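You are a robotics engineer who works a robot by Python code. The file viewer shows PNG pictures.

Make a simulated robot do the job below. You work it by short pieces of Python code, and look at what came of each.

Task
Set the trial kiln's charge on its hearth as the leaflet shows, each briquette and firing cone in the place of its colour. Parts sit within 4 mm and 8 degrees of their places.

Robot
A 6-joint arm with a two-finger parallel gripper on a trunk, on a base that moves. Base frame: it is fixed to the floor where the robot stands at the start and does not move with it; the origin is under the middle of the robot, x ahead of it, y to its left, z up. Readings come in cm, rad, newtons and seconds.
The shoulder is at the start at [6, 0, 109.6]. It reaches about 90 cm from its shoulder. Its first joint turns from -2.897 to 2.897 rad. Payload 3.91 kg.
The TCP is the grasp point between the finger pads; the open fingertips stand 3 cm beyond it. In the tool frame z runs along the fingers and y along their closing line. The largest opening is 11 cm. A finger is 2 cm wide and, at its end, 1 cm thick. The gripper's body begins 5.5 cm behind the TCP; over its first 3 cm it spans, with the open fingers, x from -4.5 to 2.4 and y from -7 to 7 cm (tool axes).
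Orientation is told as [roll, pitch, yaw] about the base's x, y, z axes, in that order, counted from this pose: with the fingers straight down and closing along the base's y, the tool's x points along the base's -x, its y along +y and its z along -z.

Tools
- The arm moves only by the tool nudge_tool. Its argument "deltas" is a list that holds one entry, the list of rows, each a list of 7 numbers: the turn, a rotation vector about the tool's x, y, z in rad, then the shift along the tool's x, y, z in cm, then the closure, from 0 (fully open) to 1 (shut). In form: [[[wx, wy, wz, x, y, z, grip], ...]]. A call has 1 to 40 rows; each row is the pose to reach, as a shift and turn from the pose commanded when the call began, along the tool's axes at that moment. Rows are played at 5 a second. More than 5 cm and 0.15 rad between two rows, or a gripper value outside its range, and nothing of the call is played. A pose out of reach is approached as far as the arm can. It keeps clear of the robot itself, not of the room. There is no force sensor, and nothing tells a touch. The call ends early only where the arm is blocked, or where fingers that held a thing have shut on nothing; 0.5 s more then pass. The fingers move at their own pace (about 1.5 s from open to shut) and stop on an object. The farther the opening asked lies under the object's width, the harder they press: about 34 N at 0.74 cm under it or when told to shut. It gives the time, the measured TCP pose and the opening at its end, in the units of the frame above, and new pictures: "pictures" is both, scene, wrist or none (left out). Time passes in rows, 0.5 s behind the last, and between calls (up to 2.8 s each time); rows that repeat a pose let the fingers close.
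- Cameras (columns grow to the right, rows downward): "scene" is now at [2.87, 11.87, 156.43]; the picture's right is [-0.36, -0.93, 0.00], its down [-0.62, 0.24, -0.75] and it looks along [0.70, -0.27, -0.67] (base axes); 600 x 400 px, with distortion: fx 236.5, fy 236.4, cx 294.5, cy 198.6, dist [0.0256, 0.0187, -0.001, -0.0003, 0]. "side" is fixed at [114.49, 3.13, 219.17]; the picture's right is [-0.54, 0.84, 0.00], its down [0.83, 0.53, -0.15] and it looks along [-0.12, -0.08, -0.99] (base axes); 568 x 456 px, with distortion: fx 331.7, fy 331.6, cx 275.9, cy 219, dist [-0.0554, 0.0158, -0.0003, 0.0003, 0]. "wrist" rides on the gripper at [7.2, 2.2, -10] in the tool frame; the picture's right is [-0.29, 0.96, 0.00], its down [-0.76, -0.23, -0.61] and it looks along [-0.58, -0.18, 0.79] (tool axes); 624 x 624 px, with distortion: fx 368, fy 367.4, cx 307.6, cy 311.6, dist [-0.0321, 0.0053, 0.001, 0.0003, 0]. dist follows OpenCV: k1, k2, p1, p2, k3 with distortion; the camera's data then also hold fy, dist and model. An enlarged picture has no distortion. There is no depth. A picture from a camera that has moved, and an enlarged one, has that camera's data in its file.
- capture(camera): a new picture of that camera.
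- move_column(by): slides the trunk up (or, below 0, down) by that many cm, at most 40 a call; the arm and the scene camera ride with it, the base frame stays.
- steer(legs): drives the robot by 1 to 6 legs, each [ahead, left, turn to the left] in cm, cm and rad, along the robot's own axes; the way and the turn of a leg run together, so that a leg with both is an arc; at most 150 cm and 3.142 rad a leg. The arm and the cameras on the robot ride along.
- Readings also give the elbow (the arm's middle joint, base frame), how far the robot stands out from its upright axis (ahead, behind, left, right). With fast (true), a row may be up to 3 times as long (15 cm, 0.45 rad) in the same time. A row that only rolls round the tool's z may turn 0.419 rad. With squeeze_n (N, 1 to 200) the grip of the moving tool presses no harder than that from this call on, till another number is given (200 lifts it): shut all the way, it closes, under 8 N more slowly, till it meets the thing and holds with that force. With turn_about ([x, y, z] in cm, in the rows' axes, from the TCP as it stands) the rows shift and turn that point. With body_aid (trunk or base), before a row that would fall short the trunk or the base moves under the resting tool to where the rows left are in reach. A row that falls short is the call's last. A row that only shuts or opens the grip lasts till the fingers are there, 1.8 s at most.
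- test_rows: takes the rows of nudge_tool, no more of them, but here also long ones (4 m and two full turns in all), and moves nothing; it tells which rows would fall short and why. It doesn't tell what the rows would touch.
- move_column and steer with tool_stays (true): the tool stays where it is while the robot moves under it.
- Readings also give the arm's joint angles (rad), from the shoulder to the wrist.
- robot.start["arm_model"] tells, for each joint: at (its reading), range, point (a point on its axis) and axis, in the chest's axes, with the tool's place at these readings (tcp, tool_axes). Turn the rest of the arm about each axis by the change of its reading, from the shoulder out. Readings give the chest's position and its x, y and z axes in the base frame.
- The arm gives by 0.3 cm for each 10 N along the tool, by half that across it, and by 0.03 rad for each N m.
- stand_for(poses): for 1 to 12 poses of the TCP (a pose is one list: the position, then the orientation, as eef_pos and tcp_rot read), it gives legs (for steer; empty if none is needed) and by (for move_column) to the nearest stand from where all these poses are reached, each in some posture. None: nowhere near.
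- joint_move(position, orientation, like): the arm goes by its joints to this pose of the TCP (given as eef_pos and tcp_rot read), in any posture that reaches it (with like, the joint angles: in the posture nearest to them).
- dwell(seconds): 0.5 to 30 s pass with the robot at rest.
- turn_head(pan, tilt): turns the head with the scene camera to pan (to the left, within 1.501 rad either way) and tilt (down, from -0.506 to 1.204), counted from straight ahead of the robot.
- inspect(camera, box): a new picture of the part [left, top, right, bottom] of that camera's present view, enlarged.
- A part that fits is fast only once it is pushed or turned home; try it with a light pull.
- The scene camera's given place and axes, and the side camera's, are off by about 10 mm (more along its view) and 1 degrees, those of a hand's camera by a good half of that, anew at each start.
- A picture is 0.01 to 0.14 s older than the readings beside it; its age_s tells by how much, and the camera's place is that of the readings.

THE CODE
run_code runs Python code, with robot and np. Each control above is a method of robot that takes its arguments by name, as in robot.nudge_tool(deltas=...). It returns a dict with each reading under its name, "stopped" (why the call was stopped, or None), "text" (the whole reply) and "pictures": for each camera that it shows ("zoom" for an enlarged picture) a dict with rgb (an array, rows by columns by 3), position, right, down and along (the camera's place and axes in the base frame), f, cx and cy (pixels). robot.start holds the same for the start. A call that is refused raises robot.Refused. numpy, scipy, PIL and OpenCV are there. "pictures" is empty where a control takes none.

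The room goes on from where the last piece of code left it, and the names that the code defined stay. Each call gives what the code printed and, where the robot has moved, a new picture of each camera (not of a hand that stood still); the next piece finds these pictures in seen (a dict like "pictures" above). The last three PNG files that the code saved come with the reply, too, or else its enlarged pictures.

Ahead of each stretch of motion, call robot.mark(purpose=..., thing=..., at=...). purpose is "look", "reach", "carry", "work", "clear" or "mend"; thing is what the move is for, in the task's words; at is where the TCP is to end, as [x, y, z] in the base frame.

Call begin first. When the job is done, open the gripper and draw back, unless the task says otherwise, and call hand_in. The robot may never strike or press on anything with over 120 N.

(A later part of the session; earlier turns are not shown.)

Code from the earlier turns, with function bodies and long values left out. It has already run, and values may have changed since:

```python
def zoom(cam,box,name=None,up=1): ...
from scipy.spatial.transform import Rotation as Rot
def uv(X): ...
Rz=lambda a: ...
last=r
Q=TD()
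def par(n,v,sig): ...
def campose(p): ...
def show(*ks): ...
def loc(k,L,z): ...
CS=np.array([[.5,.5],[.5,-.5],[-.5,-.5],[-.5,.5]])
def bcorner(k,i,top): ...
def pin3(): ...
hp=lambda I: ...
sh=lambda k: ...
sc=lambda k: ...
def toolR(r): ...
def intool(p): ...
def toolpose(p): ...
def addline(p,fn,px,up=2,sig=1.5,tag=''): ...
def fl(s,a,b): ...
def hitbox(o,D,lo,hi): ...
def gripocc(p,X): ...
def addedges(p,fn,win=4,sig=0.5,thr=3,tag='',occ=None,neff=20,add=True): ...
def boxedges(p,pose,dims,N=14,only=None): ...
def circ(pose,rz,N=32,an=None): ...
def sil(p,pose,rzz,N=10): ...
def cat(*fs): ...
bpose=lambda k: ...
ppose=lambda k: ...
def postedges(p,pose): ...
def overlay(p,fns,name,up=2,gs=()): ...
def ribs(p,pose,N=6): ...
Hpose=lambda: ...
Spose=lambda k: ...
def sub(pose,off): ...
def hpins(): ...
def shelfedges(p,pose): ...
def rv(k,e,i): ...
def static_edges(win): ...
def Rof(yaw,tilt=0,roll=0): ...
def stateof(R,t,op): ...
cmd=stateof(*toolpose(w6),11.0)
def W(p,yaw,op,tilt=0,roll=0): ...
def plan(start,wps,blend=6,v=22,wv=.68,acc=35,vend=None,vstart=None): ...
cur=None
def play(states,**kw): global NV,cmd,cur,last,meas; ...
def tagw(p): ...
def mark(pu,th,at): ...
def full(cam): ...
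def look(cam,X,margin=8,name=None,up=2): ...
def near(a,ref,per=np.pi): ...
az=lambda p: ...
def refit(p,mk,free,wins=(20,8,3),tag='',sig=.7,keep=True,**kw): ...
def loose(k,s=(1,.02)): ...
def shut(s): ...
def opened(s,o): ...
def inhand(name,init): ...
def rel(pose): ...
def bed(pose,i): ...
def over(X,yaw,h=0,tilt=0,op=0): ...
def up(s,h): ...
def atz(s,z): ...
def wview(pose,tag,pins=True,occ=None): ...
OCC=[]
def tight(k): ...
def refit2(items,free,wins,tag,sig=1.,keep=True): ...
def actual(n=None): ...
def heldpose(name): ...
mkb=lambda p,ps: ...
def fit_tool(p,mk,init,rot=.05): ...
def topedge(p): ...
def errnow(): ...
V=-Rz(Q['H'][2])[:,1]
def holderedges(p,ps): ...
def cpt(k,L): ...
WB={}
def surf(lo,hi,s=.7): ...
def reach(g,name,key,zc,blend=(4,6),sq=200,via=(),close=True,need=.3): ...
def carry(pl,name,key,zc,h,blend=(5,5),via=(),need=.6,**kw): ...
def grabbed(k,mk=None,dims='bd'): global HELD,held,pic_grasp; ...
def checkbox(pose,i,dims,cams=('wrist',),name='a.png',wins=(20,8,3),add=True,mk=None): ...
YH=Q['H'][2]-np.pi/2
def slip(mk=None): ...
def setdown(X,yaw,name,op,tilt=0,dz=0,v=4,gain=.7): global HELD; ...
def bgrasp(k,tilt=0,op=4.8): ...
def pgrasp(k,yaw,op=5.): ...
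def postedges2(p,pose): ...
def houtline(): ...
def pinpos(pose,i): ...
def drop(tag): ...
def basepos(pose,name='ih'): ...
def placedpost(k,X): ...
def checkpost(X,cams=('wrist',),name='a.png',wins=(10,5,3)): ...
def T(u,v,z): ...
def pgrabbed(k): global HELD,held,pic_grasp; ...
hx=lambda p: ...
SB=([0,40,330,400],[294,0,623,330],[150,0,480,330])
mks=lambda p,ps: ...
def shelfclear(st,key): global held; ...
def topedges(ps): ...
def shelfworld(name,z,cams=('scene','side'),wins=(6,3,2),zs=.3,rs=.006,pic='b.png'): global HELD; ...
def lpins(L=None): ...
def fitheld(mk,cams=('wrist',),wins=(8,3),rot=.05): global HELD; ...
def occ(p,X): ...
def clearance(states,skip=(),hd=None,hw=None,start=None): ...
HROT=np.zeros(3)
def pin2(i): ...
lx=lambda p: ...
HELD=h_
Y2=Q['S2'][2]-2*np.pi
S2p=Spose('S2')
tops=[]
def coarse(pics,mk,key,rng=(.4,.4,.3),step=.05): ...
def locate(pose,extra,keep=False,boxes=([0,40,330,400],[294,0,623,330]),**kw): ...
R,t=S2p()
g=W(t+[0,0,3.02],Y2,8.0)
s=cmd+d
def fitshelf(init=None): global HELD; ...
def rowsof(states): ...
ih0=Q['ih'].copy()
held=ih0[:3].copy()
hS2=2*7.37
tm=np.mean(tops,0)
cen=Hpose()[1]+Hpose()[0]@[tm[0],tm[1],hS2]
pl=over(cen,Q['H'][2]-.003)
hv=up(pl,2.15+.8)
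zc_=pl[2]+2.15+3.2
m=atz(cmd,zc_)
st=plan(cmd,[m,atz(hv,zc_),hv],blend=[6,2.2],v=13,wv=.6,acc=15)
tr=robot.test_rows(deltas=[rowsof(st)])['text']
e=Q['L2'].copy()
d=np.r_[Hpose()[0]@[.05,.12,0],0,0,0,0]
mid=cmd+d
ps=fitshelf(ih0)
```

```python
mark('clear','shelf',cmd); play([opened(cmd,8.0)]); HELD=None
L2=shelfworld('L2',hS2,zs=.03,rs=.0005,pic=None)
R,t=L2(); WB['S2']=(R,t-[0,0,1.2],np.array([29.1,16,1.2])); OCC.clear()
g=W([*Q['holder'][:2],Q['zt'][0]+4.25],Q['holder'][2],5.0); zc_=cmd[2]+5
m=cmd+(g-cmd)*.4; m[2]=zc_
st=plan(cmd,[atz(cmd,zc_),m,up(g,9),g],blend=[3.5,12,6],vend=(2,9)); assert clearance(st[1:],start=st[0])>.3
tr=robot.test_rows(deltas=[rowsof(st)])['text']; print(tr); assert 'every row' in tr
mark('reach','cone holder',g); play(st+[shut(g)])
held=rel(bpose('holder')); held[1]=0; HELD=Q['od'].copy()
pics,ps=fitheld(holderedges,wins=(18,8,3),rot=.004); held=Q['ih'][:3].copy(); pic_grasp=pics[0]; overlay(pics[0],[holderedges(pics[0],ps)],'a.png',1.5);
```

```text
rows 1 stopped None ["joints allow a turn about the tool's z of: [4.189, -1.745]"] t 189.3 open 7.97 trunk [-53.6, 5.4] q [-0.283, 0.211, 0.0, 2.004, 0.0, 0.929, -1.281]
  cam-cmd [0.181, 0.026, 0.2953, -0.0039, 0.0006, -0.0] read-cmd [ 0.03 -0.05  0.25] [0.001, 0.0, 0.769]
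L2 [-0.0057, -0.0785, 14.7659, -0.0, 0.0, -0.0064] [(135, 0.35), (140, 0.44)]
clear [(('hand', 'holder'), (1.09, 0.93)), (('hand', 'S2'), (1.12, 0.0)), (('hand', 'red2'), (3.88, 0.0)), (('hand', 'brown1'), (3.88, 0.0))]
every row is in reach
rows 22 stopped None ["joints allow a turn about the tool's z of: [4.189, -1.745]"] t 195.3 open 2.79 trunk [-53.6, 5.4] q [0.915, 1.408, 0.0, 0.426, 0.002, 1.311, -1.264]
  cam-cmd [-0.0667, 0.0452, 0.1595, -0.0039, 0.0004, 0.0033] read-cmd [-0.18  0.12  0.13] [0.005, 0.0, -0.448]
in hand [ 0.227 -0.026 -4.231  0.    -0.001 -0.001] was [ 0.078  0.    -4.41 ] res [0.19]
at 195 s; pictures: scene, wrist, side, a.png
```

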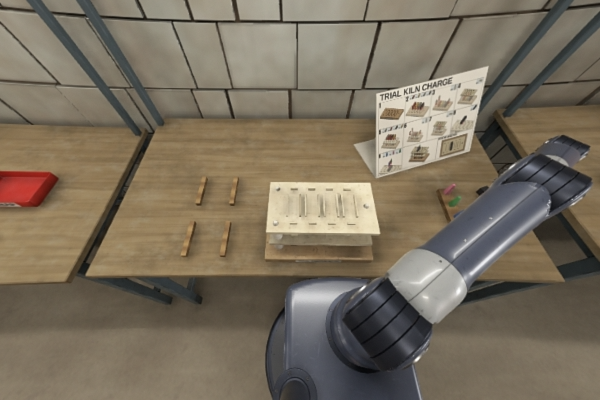

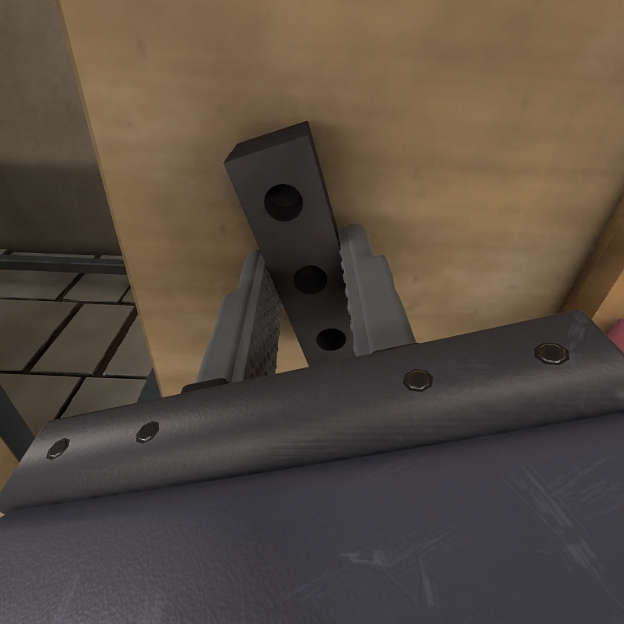

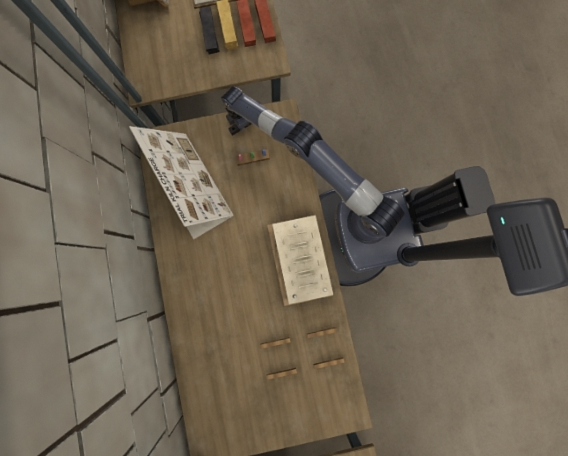

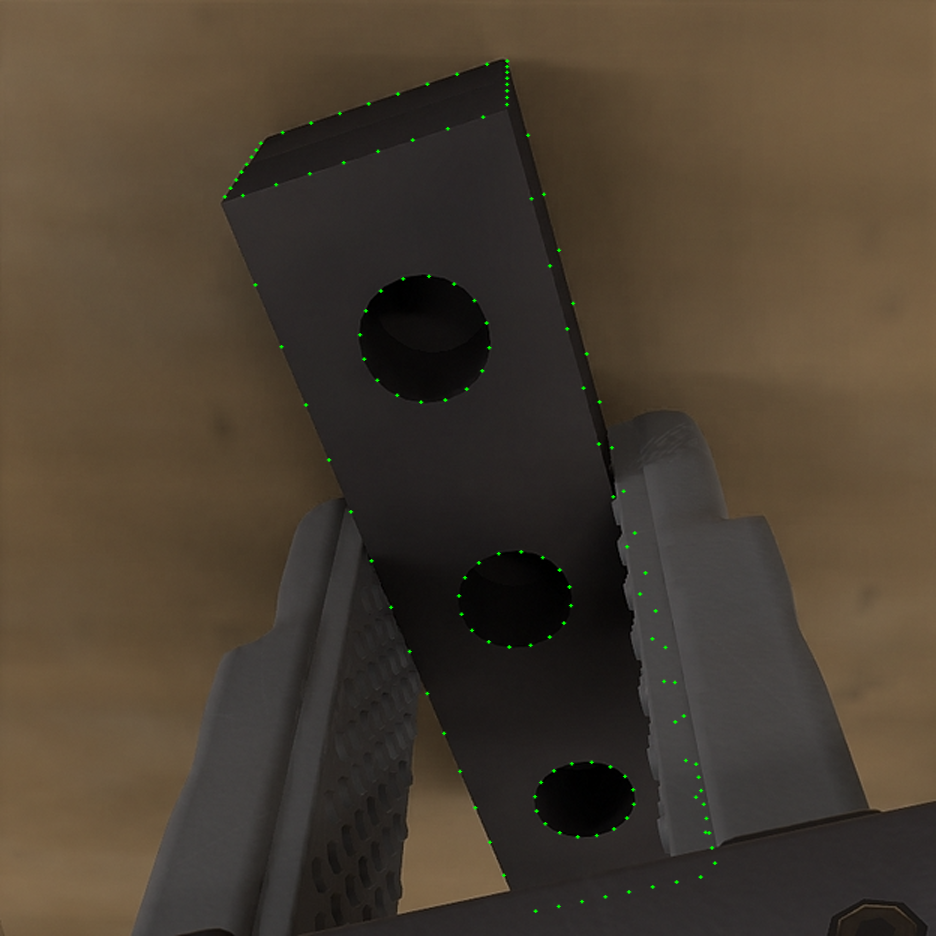

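```python
L2=shelfworld('L2',hS2,zs=.03,rs=.0005,pic=None); YT=YH+Q['L2'][5]
pl=over(bed(L2,1),YT); zc_=pl[2]+5
m=cmd+(pl-cmd)*.55; m[2]=zc_
st=plan(cmd,[up(cmd,9),m,atz(pl,zc_),up(pl,1.3)],blend=[6,12,3],vstart=(1,6)); assert clearance(st,['holder'],HELD,2.79)>.6
tr=robot.test_rows(deltas=[rowsof(st)])['text']; print(tr); assert 'every row' in tr
mark('carry','cone holder',pl); play(st)
l2x=lambda p:topedges(L2)
pp=locate(L2,l2x); pics,ps=fitheld(holderedges,wins=(12,6,3),rot=.004); held=Q['ih'][:3].copy(); slip(holderedges)
print('holder base',(heldpose('ih')()[1]-bed(L2,1))@L2()[0])
overlay(pp[0],[ribs(pp[0],L2),l2x(pp[0])],'a.png',1.3);
```

```text
L2 [-0.0027, -0.0718, 14.7602, -0.0, 0.0, -0.0064] [(140, 0.41), (147, 0.43)]
clear [(('part', 'S2'), (1.29, 0.99)), (('hand', 'S2'), (2.43, 0.99)), (('part', 'red2'), (4.05, 0.99)), (('part', 'p1pin'), (4.09, 0.7))]
every row is in reach
rows 22 stopped None ["joints allow a turn about the tool's z of: [2.618, -3.316]"] t 200.7 open 2.79 trunk [-53.6, 5.4] q [-0.363, 0.178, 0.0, 1.948, 0.0, 1.016, 0.368]
  cam-cmd [0.1546, 0.1097, 0.0466, 0.0031, 0.0004, -0.0022] read-cmd [0.08 0.18 0.05] [-0.003, 0.001, -0.801]
loc [-0.049 -0.028  0.03   0.002 -0.001 -0.   ] [(36, 0.33), (37, 0.62), (106, 0.47), (48, 0.71)] act-cmd [ 0.106  0.082  0.076  0.003  0.    -0.   ]
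in hand [ 0.235 -0.02  -4.228  0.001 -0.    -0.001] was [ 0.227 -0.026 -4.231] res [0.24]
in hand [ 0.235 -0.02  -4.228  0.001 -0.    -0.001] was [ 0.235 -0.02  -4.228] res [0.23]
holder base [ 0.139 -0.023  1.38 ]
at 201 s; pictures: scene, wrist, side, c.png, a.png
```

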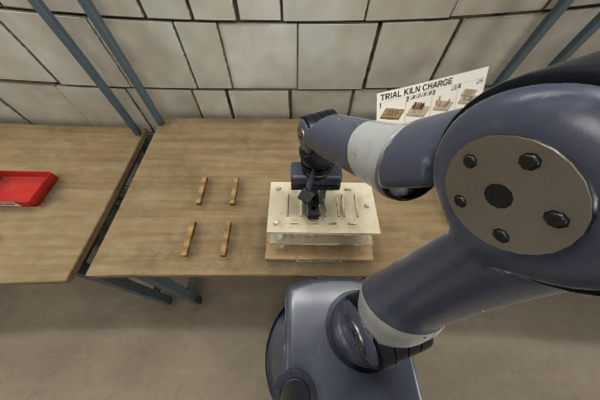

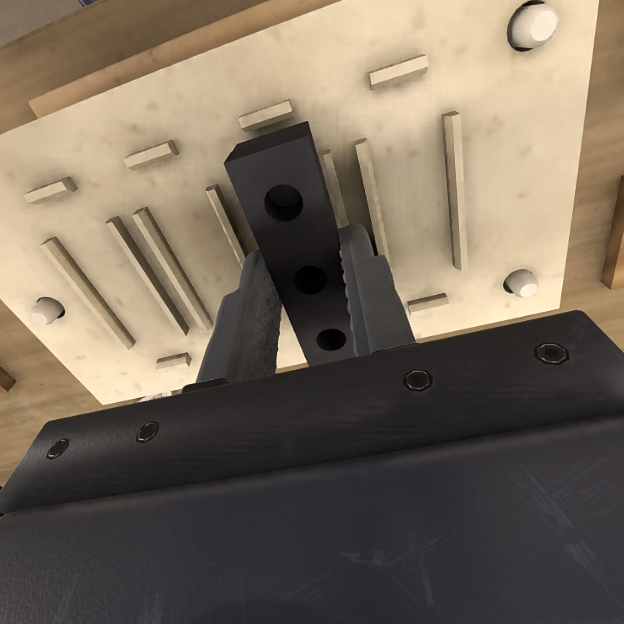

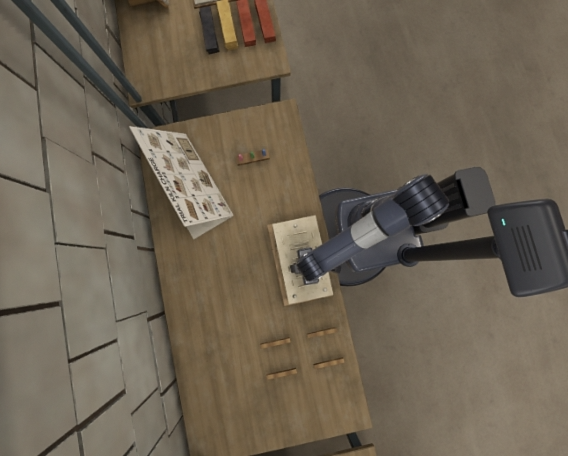

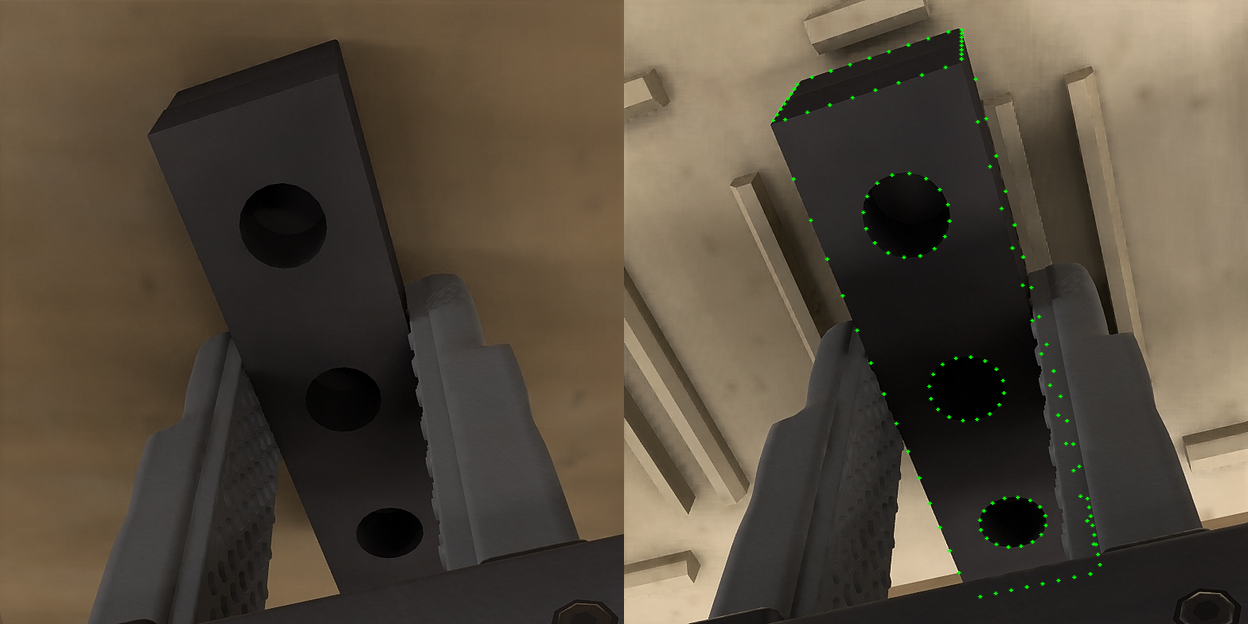

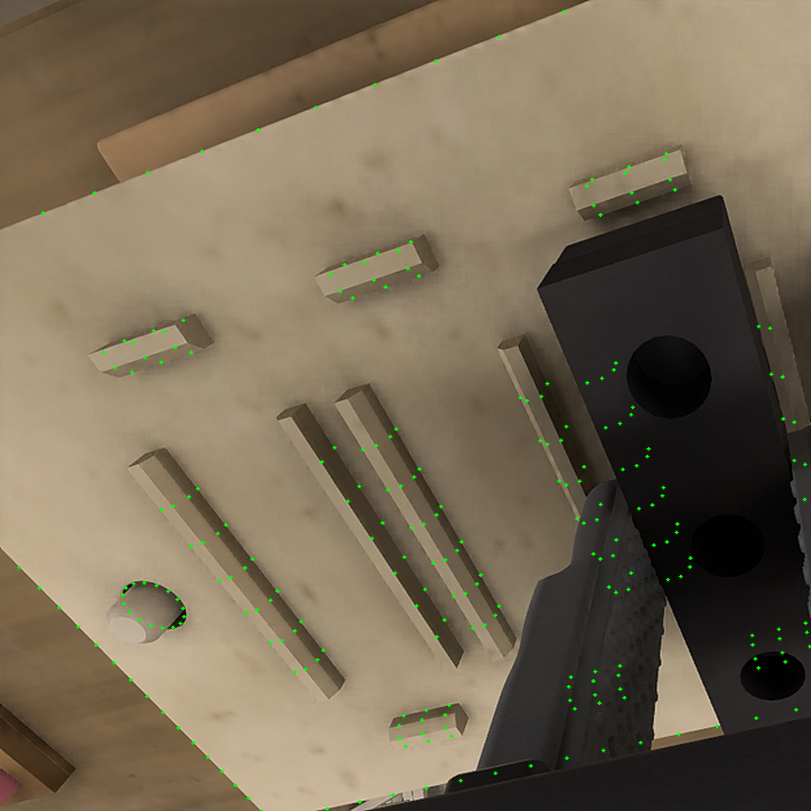

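```python
setdown(bed(L2,1)-V*.04,YT,'cone holder',3.8,dz=0)
pp=locate(L2,l2x)
par('HO',[0,0,0],[.3,.3,.03])
def HOp(): R=L2()[0]@Rz(-np.pi/2); return R@Rz(Q['HO'][2]),bed(L2,1)+R@np.r_[Q['HO'][:2],0]
OCC.append((*HOp(),Q['od'].copy())); pp=locate(L2,l2x); OCC.clear()
p=look('wrist',holderedges(cur,HOp)()[0],25); gs=refit2([(p,lambda p:holderedges(p,HOp))],['HO'],(10,5,3),'t',keep=False); show('HO'); print(np.median(np.abs(gs[0]['f']())))
overlay(p,[holderedges(p,HOp)],'a.png',1.4)
assert np.abs(Q['HO'][:2]).max()<.2
WB['holder']=(*HOp(),Q['od'].copy())
par('cn',[.74,1.0,.362,4.95],[.02,.2,.02,.05])
def coneedges(p,pose,N=8):
    def verts():
        a,h,b,Ht=Q['cn']; return np.array([np.c_[CS*2*w,np.full(4,z)] for w,z in((a,0),(a,h),(b,Ht))])
    v=verts(); R,t=pose(); o=(campose(p)[1]-t)@R; vis=np.zeros((2,4),bool); E=[]
    for l in(0,1):
        for i in range(4):
            n=np.cross(v[l,(i+1)%4]-v[l,i],v[l+1,i]-v[l,i]); n*=np.sign(n[:2]@v[l,i,:2]); vis[l,i]=n@(o-v[l,i])>0
    for i in range(4):
        j=(i+1)%4; E.append((8+i,8+j,4))
        if vis[0,i]: E.append((i,j,5))
        if vis[0,i] or vis[0,i-1]: E.append((i,4+i,3))
        if vis[1,i] or vis[1,i-1]: E.append((4+i,8+i,N))
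    A=np.concatenate([[a]*n for a,b,n in E]);B=np.concatenate([[b]*n for a,b,n in E]);S=np.concatenate([np.linspace(.2,.8,n) for a,b,n in E])[:,None]
    def fn(): v=verts().reshape(-1,3);R,t=pose(); return (v[A]*(1-S)+v[B]*S)@R.T+t,(v[B]-v[A])@R.T
    return fn
cpose=lambda k:(lambda:(Rz(YH),np.r_[Q[k][:2],Q['zt'][0]+Q['cd'][5]]))
def fitcone(search=True,rot=.01,name='b.png'):
    global HELD
    par('ih',[*held,*HROT],[.5,.5,.5,rot,rot,.02]); ps=heldpose('ih'); p=look('wrist',coneedges(cur,ps)()[0],28); h=HELD;HELD=None; oc=list(OCC); OCC.clear()
    if search: coarse([p],lambda p:coneedges(p,ps),'ih',step=.04)
    gs=refit2([(p,lambda p:coneedges(p,ps))],['ih'],(8,4,3),'t',keep=False); HELD=h; OCC.extend(oc)
    print('cone in hand',Q['ih'].round(3),[float(np.median(np.abs(g['f']())).round(2)) for g in gs]); overlay(p,[coneedges(p,ps)],name,1.4); return ps
def reachcone(k,lift):
    global held
    g=W(cpose(k)()[1]+[0,0,3.4],YH,3.6); zc_=cmd[2]+lift; m=cmd+(g-cmd)*.5; m[2]=zc_
    st=plan(cmd,[atz(cmd,zc_),m,up(g,10),g],blend=[3,10,4.5],vend=(3,8)); assert clearance(st)>.2
    mark('reach',k+' firing cone',g); play(st); held=rel(cpose(k)); fitcone()
reachcone('blue',5.5)
```

```text
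rows 3 stopped None ["joints allow a turn about the tool's z of: [2.618, -3.316]"] t 201.8 open 2.79 trunk [-53.6, 5.4] q [-0.361, 0.201, 0.0, 1.97, 0.0, 0.967, 0.367]
  cam-cmd [0.0894, 0.0484, 0.0991, 0.0027, 0.0016, 0.0] read-cmd [-0.05  0.16  0.28] [0.001, -0.002, -0.802]
rows 1 stopped None ["joints allow a turn about the tool's z of: [2.618, -3.316]"] t 202.3 open 3.75 trunk [-53.6, 5.4] q [-0.36, 0.204, 0.0, 1.974, 0.0, 0.963, 0.365]
  cam-cmd [0.1374, 0.0459, -0.0232, 0.0031, 0.0023, -0.0013] read-cmd [-0.    0.14  0.1 ] [0.001, -0.002, -0.802]
loc [-0.099  0.01   0.027  0.001 -0.003  0.   ] [(32, 0.5), (33, 0.89), (103, 0.52), (52, 0.66)] act-cmd [0.038 0.056 0.003 0.003 0.003 0.001]
loc [-0.098  0.011  0.025  0.001 -0.003  0.   ] [(32, 0.54), (33, 0.86), (99, 0.46), (47, 0.71)] act-cmd [0.039 0.057 0.002 0.003 0.003 0.001]
HO [-0.0464, 0.0031, 0.0005] +- [0.0065, 0.0061, 0.0019]
0.47271855630566134
clear [(('hand', 'rack'), (0.3, 0.99)), (('hand', 'holder'), (0.42, 0.0)), (('hand', 'blue'), (1.02, 0.82)), (('hand', 'S2'), (1.22, 0.0))]
rows 19 stopped None ["joints allow a turn about the tool's z of: [3.84, -2.094]"] t 206.6 open 3.75 trunk [-53.6, 5.4] q [0.852, 0.969, 0.0, 1.347, 0.002, 0.824, -0.846]
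  cam-cmd [0.0876, -0.0754, -0.0247, -0.0045, 0.0012, 0.0016] read-cmd [-0.05 -0.08  0.05] [0.003, 0.0, -0.802]
cone in hand [-0.048  0.098 -3.292  0.001  0.009  0.004] [0.21]
at 207 s; pictures: scene, wrist, side, a.png, b.png
```

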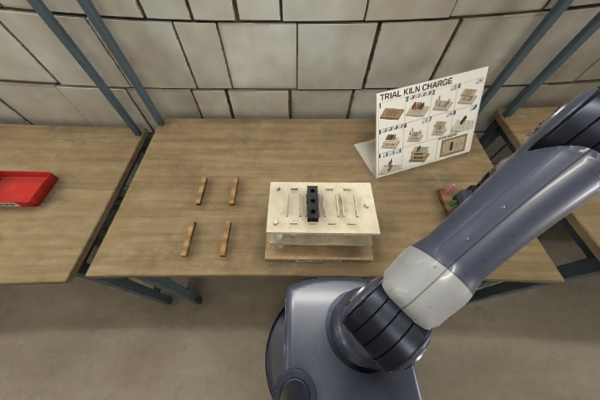

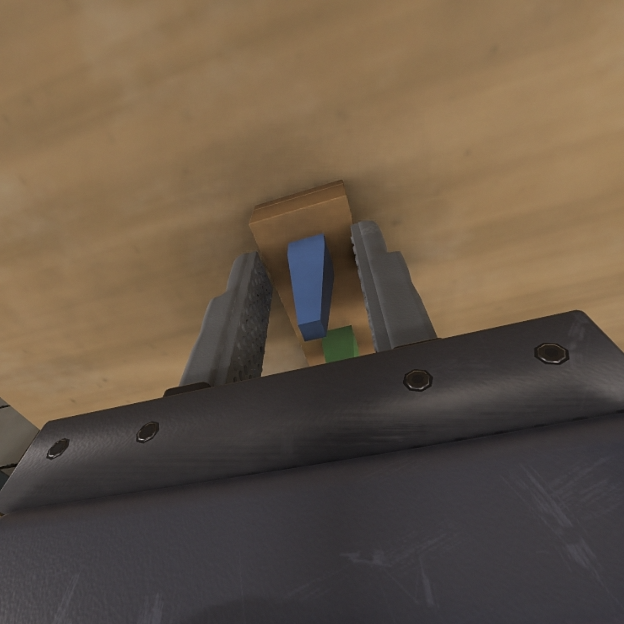

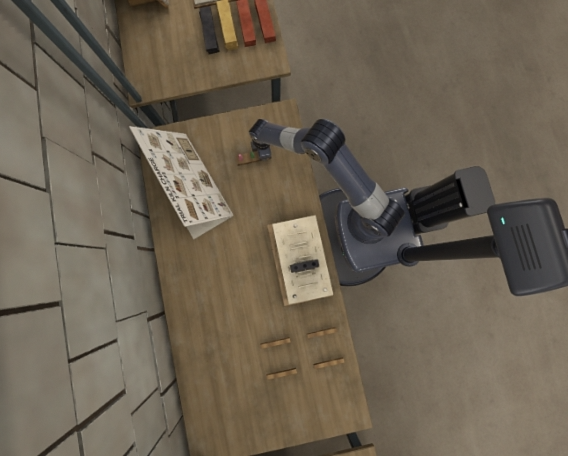

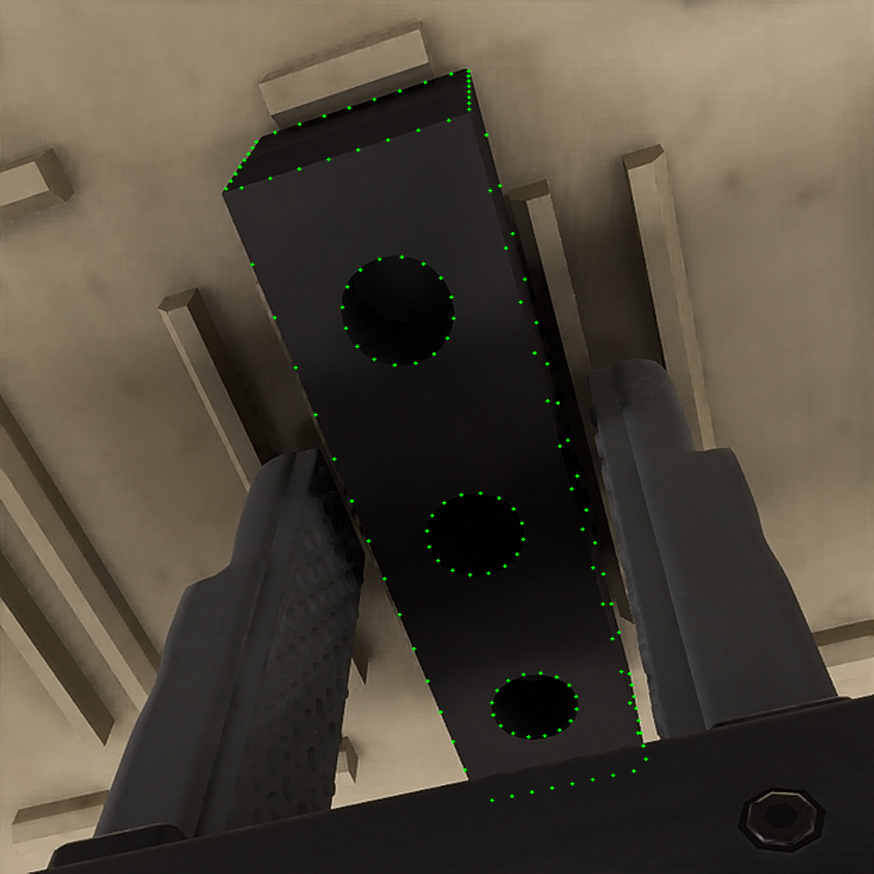

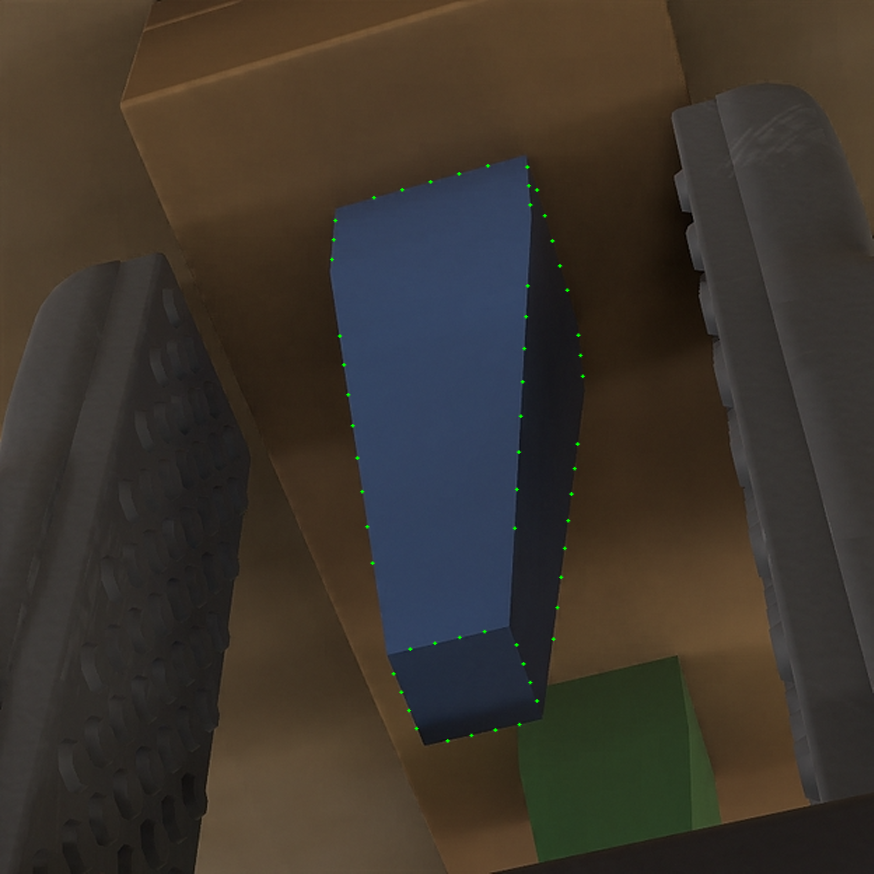

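```python
def hole(i): R,t=HOp(); return t+R@[i*Q['oh'][0],0,Q['od'][2]]     # -1 front, 0 middle, +1 back
print([uv(hole(i)) for i in(-1,0,1)])
def gripcone(k):
    global held,HELD
    e=Q['ih'][:3]; assert abs(e[0])<.35 and abs(e[1])<.4 and -3.7<e[2]<-3.1
    s=cmd.copy(); s[:3]+=Rz(cmd[3])@[0,.8*(e[1]+.03),0]
    play([shut(s)]*2,squeeze_n=15); assert 1.3<last['opening']<1.65
    held=np.array([e[0],-.03,e[2]]); HELD=np.array([1.5,1.5,5]); fitcone(); held=Q['ih'][:3].copy()
def carrycone(k,i,h):
    global held
    pl=over(hole(i),YT); zc_=pl[2]+h; m=cmd+(pl-cmd)*.55; m[2]=zc_
    st=plan(cmd,[up(cmd,10),m,atz(pl,zc_),up(pl,2.4)],blend=[4.5,10,min(3.5,h-3)],vstart=(1.8,5))
    h0=held.copy(); held=h0-[0,0,1.5]; c=clearance(st[2:],[k],np.array([1.5,1.5,6.5]),1.5,start=st[1]) if False else clearance(st,[k,'rack'],np.array([1.5,1.5,6.5]),1.5); held=h0; assert c>.6
    mark('carry',k+' firing cone',pl); play(st)
    pp=locate(L2,lambda p:cat(topedges(L2),holderedges(p,HOp))); fitcone(name='c.png'); held=Q['ih'][:3].copy()
    R,t=heldpose('ih')(); print('peg tip',(t-R[:,2]*1.3-hole(i))@HOp()[0])
    p=look('wrist',holderedges(cur,HOp)()[0],20); overlay(p,[holderedges(p,HOp),ribs(p,L2)],'a.png',1.4)
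gripcone('blue'); carrycone('blue',-1,5.5)
look('scene',holderedges(cur,HOp)()[0],14,'b.png',2);
```

```text
[array([ 2.545, -3.144]), array([2.525, 0.058]), array([2.505, 3.26 ])]
rows 2 stopped None ["joints allow a turn about the tool's z of: [3.84, -2.094]"] t 207.5 open 2.15 trunk [-53.6, 5.4] q [0.85, 0.97, 0.0, 1.346, 0.002, 0.829, -0.846]
  cam-cmd [-0.0126, -0.0977, -0.0496, -0.0032, 0.0012, 0.0037] read-cmd [-0.07 -0.17  0.06] [0.003, 0.003, -0.8]
Traceback (most recent call last):
  File "code65", line 19, in <module>
    gripcone('blue'); carrycone('blue',-1,5.5)
    ~~~~~~~~^^^^^^^^
  File "code65", line 8, in gripcone
    play([shut(s)]*2,squeeze_n=15); assert 1.3<last['opening']<1.65
                                           ^^^^^^^^^^^^^^^^^^^^^^^^
AssertionError
at 208 s; pictures: scene, wrist, side
```

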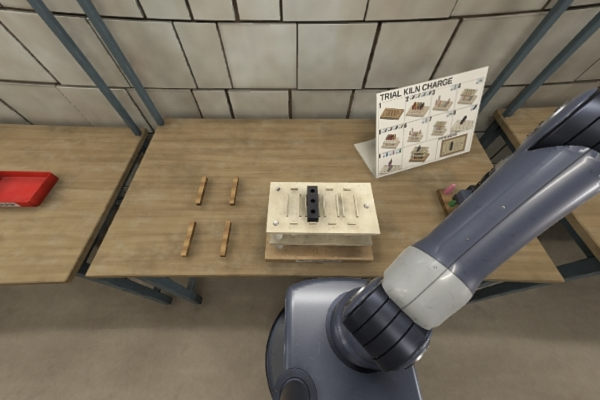

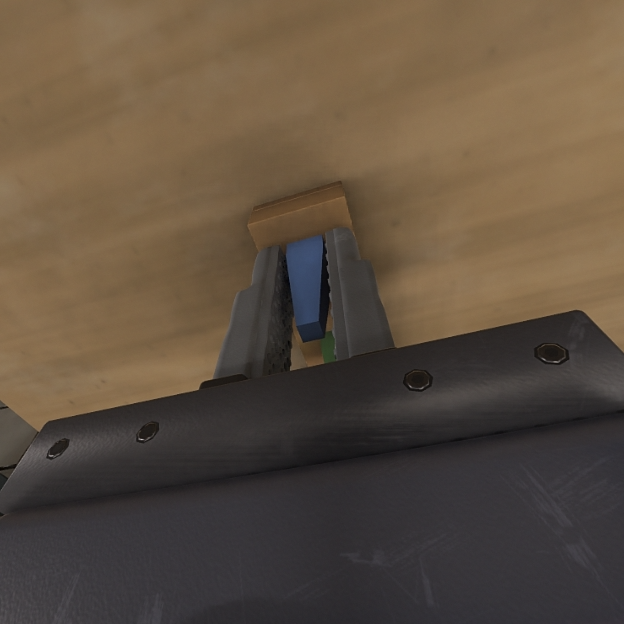

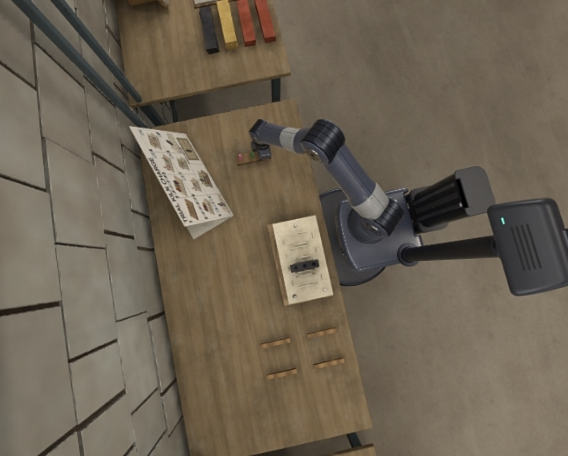

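```python
e=Q['ih'][:3].copy()
play([cmd.copy()]*3); assert 1.3<last['opening']<1.65
held=np.array([e[0],-.03,e[2]]); HELD=np.array([1.5,1.5,5]); fitcone(); held=Q['ih'][:3].copy()
carrycone('blue',-1,5.5)
look('scene',holderedges(cur,HOp)()[0],14,'b.png',2);
```

```text
rows 3 stopped None ["joints allow a turn about the tool's z of: [3.84, -2.094]"] t 208.7 open 1.39 trunk [-53.6, 5.4] q [0.85, 0.972, 0.0, 1.342, 0.002, 0.834, -0.846]
  cam-cmd [-0.0157, -0.1603, -0.0119, -0.0021, -0.0027, 0.006] read-cmd [-0.07 -0.15  0.06] [0.005, 0.004, -0.8]
cone in hand [-0.008 -0.022 -3.344  0.     0.009  0.004] [0.1]
clear [(('part', 'holder'), (0.9, 0.99)), (('hand', 'holder'), (2.64, 0.99)), (('hand', 'green'), (3.23, 0.0)), (('part', 'S2'), (3.44, 0.99))]
rows 19 stopped None ["joints allow a turn about the tool's z of: [2.618, -3.316]"] t 213.0 open 1.39 trunk [-53.6, 5.4] q [-0.398, 0.056, 0.0, 1.981, 0.002, 1.105, 0.401]
  cam-cmd [0.1187, -0.0688, -0.0152, 0.0026, 0.0006, 0.0006] read-cmd [-0.01  0.01  0.06] [0.0, -0.001, -0.798]
loc [-0.05   0.036 -0.01   0.002 -0.     0.001] [(91, 0.36), (76, 0.49), (103, 0.38), (61, 0.52)] act-cmd [ 0.069 -0.033 -0.025  0.003 -0.     0.002]
cone in hand [ 0.002 -0.032 -3.342 -0.001  0.009 -0.001] [0.1]
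peg tip [0.067 0.024 1.077]
at 213 s; pictures: scene, wrist, side, c.png, a.png, b.png
```

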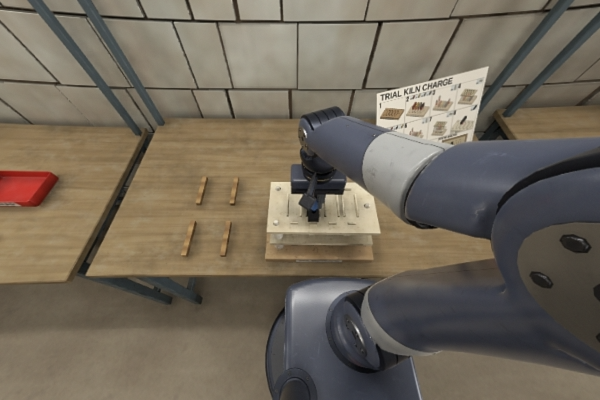

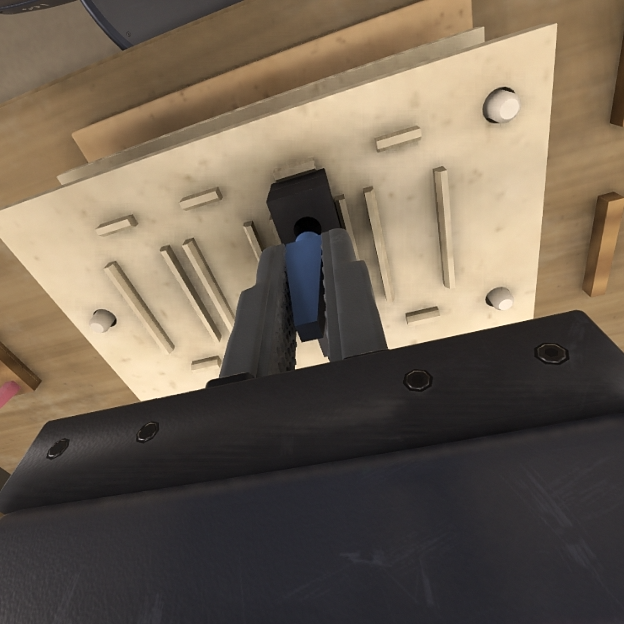

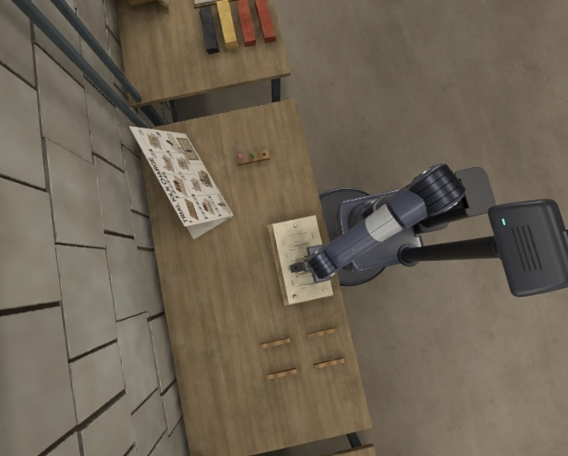

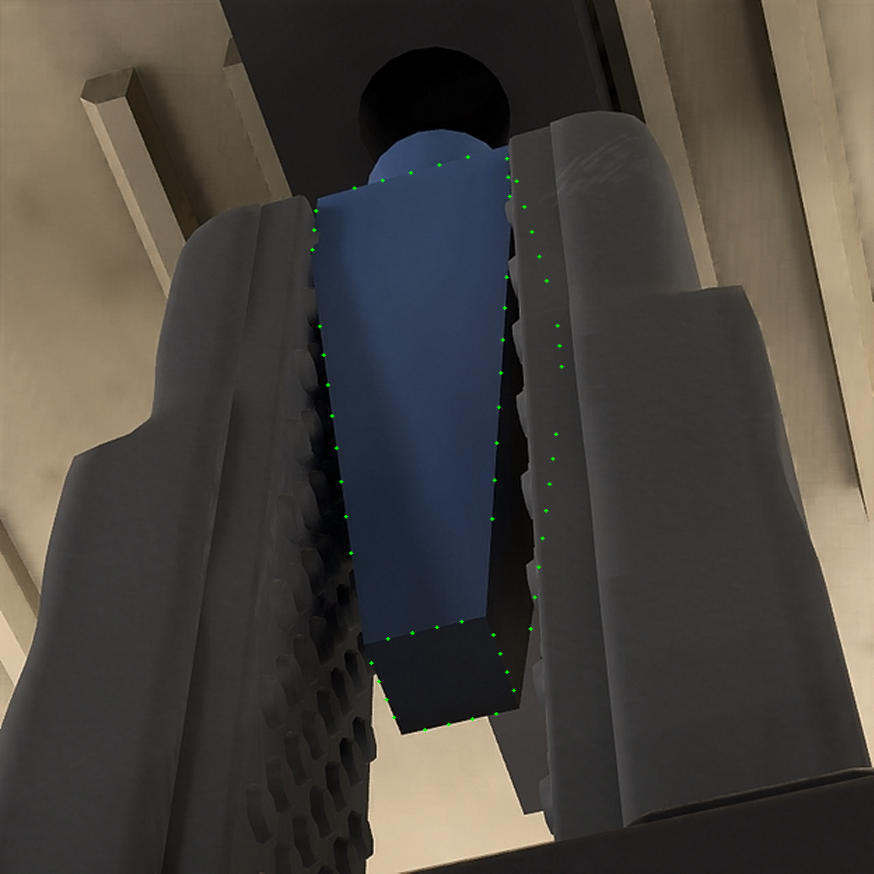

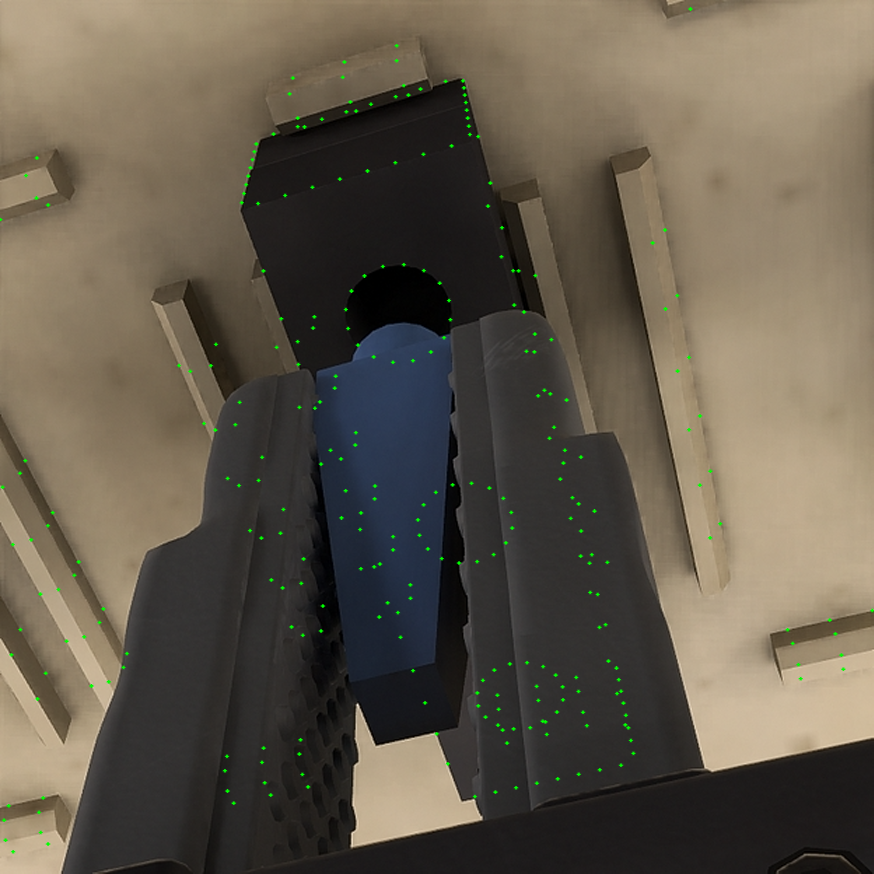

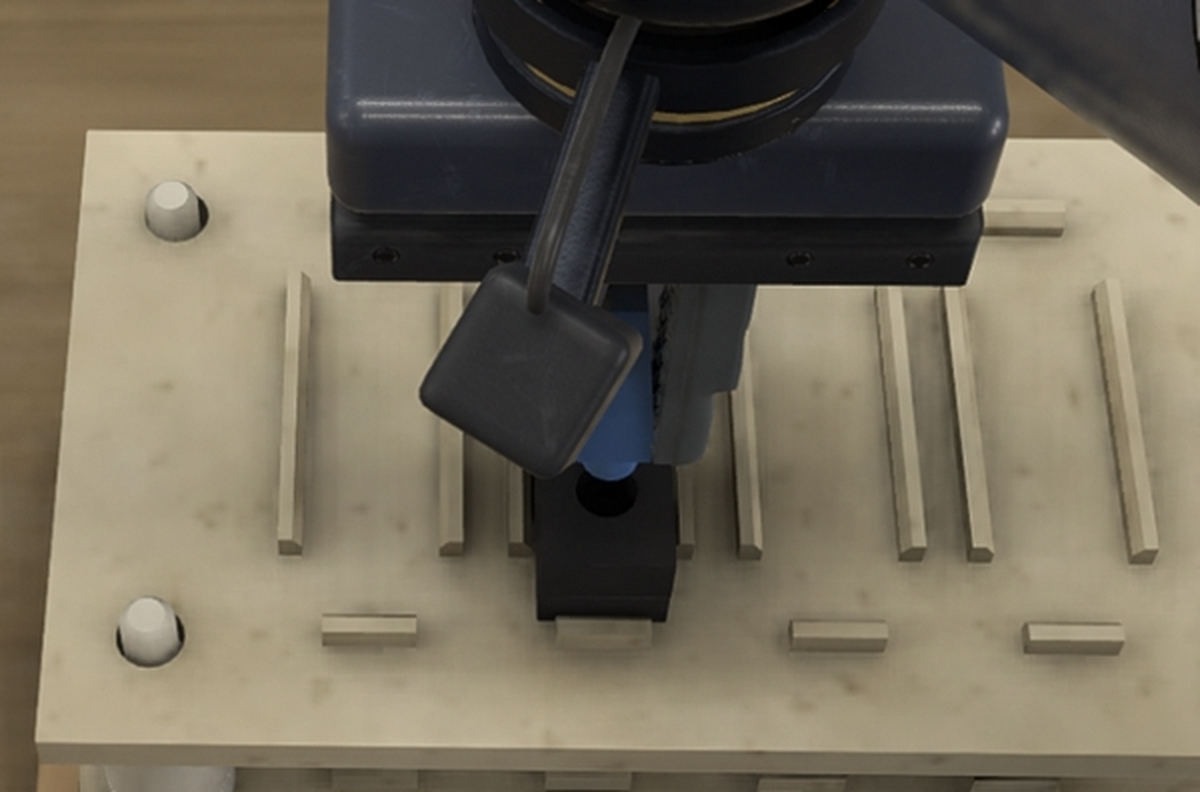

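```python
hox=lambda p:cat(topedges(L2),holderedges(p,HOp))
def setcone(k,i):
    global HELD
    pl=over(hole(i),YT,-.08); d=pl-actual(); d[6]=0; d[:2]*=.8; d[3:6]*=.4; s=cmd+d; m=atz(s,cmd[2]-.7)
    mark('carry',k+' firing cone',pl); play(plan(cmd,[m,s],blend=.3,v=3,acc=12))
    locate(L2,hox); fitcone(); R,t=heldpose('ih')(); f=(t-hole(i))@HOp()[0]; print('foot',f); assert abs(f[2])<.2 and np.abs(f[:2]).max()<.22
    mark('clear',k+' firing cone',pl); play([opened(cmd,3.0)]); HELD=None
    locate(L2,hox); fitcone(name='a.png'); R,t=heldpose('ih')(); print('foot',(t-hole(i))@HOp()[0],'turn',Rot.from_matrix(HOp()[0].T@R).as_rotvec())
    WB[k]=(Rz(YT),hole(i),np.array([1.5,1.5,5])); OCC.append(WB[k])
setcone('blue',-1)
reachcone('pink',8.5)
```

```text
rows 6 stopped None ["joints allow a turn about the tool's z of: [2.618, -3.316]"] t 214.4 open 1.39 trunk [-53.6, 5.4] q [-0.398, 0.098, 0.0, 2.021, 0.002, 1.023, 0.4]
  cam-cmd [0.0959, -0.0932, 0.1043, 0.0063, 0.0021, 0.0009] read-cmd [-0.03 -0.07  0.17] [0.0, -0.001, -0.798]
loc [ 0.021  0.022  0.054  0.003 -0.001 -0.001] [(51, 0.37), (42, 0.4), (90, 0.83), (46, 0.55)] act-cmd [ 0.117 -0.071  0.158  0.005  0.     0.004]
cone in hand [ 0.004 -0.026 -3.341 -0.     0.009  0.003] [0.05]
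foot [0.082 0.028 0.105]
rows 1 stopped None ["joints allow a turn about the tool's z of: [2.618, -3.316]"] t 215.1 open 3.03 trunk [-53.6, 5.4] q [-0.398, 0.099, 0.0, 2.021, 0.002, 1.021, 0.41]
  cam-cmd [0.1564, -0.0373, 0.1497, -0.0031, -0.0004, -0.0005] read-cmd [-0.01 -0.02  0.13] [0.0, 0.003, -0.807]
loc [ 0.01  -0.026 -0.046  0.003 -0.002 -0.001] [(68, 0.37), (51, 0.48), (82, 0.72), (38, 0.61)] act-cmd [ 0.167 -0.063  0.103 -0.004 -0.001  0.003]
cone in hand [-0.035 -0.048 -3.251  0.002  0.008  0.008] [0.25]
foot [0.066 0.045 0.14 ] turn [0.005 0.009 0.002]
clear [(('hand', 'rack'), (0.3, 0.99)), (('hand', 'holder'), (0.37, 0.0)), (('hand', 'blue'), (0.74, 0.04)), (('hand', 'pink'), (1.03, 0.83))]
rows 21 stopped None ["joints allow a turn about the tool's z of: [3.665, -2.269]"] t 220.1 open 3.61 trunk [-53.6, 5.4] q [0.719, 1.108, 0.0, 1.033, 0.0, 0.997, -0.716]
  cam-cmd [0.1952, 0.0994, 0.0849, -0.0017, 0.0029, -0.0019] read-cmd [0.2  0.06 0.14] [-0.001, -0.004, -0.8]
cone in hand [-0.143 -0.047 -3.45   0.004  0.011  0.002] [0.21]
at 220 s; pictures: scene, wrist, side, a.png, b.png
```

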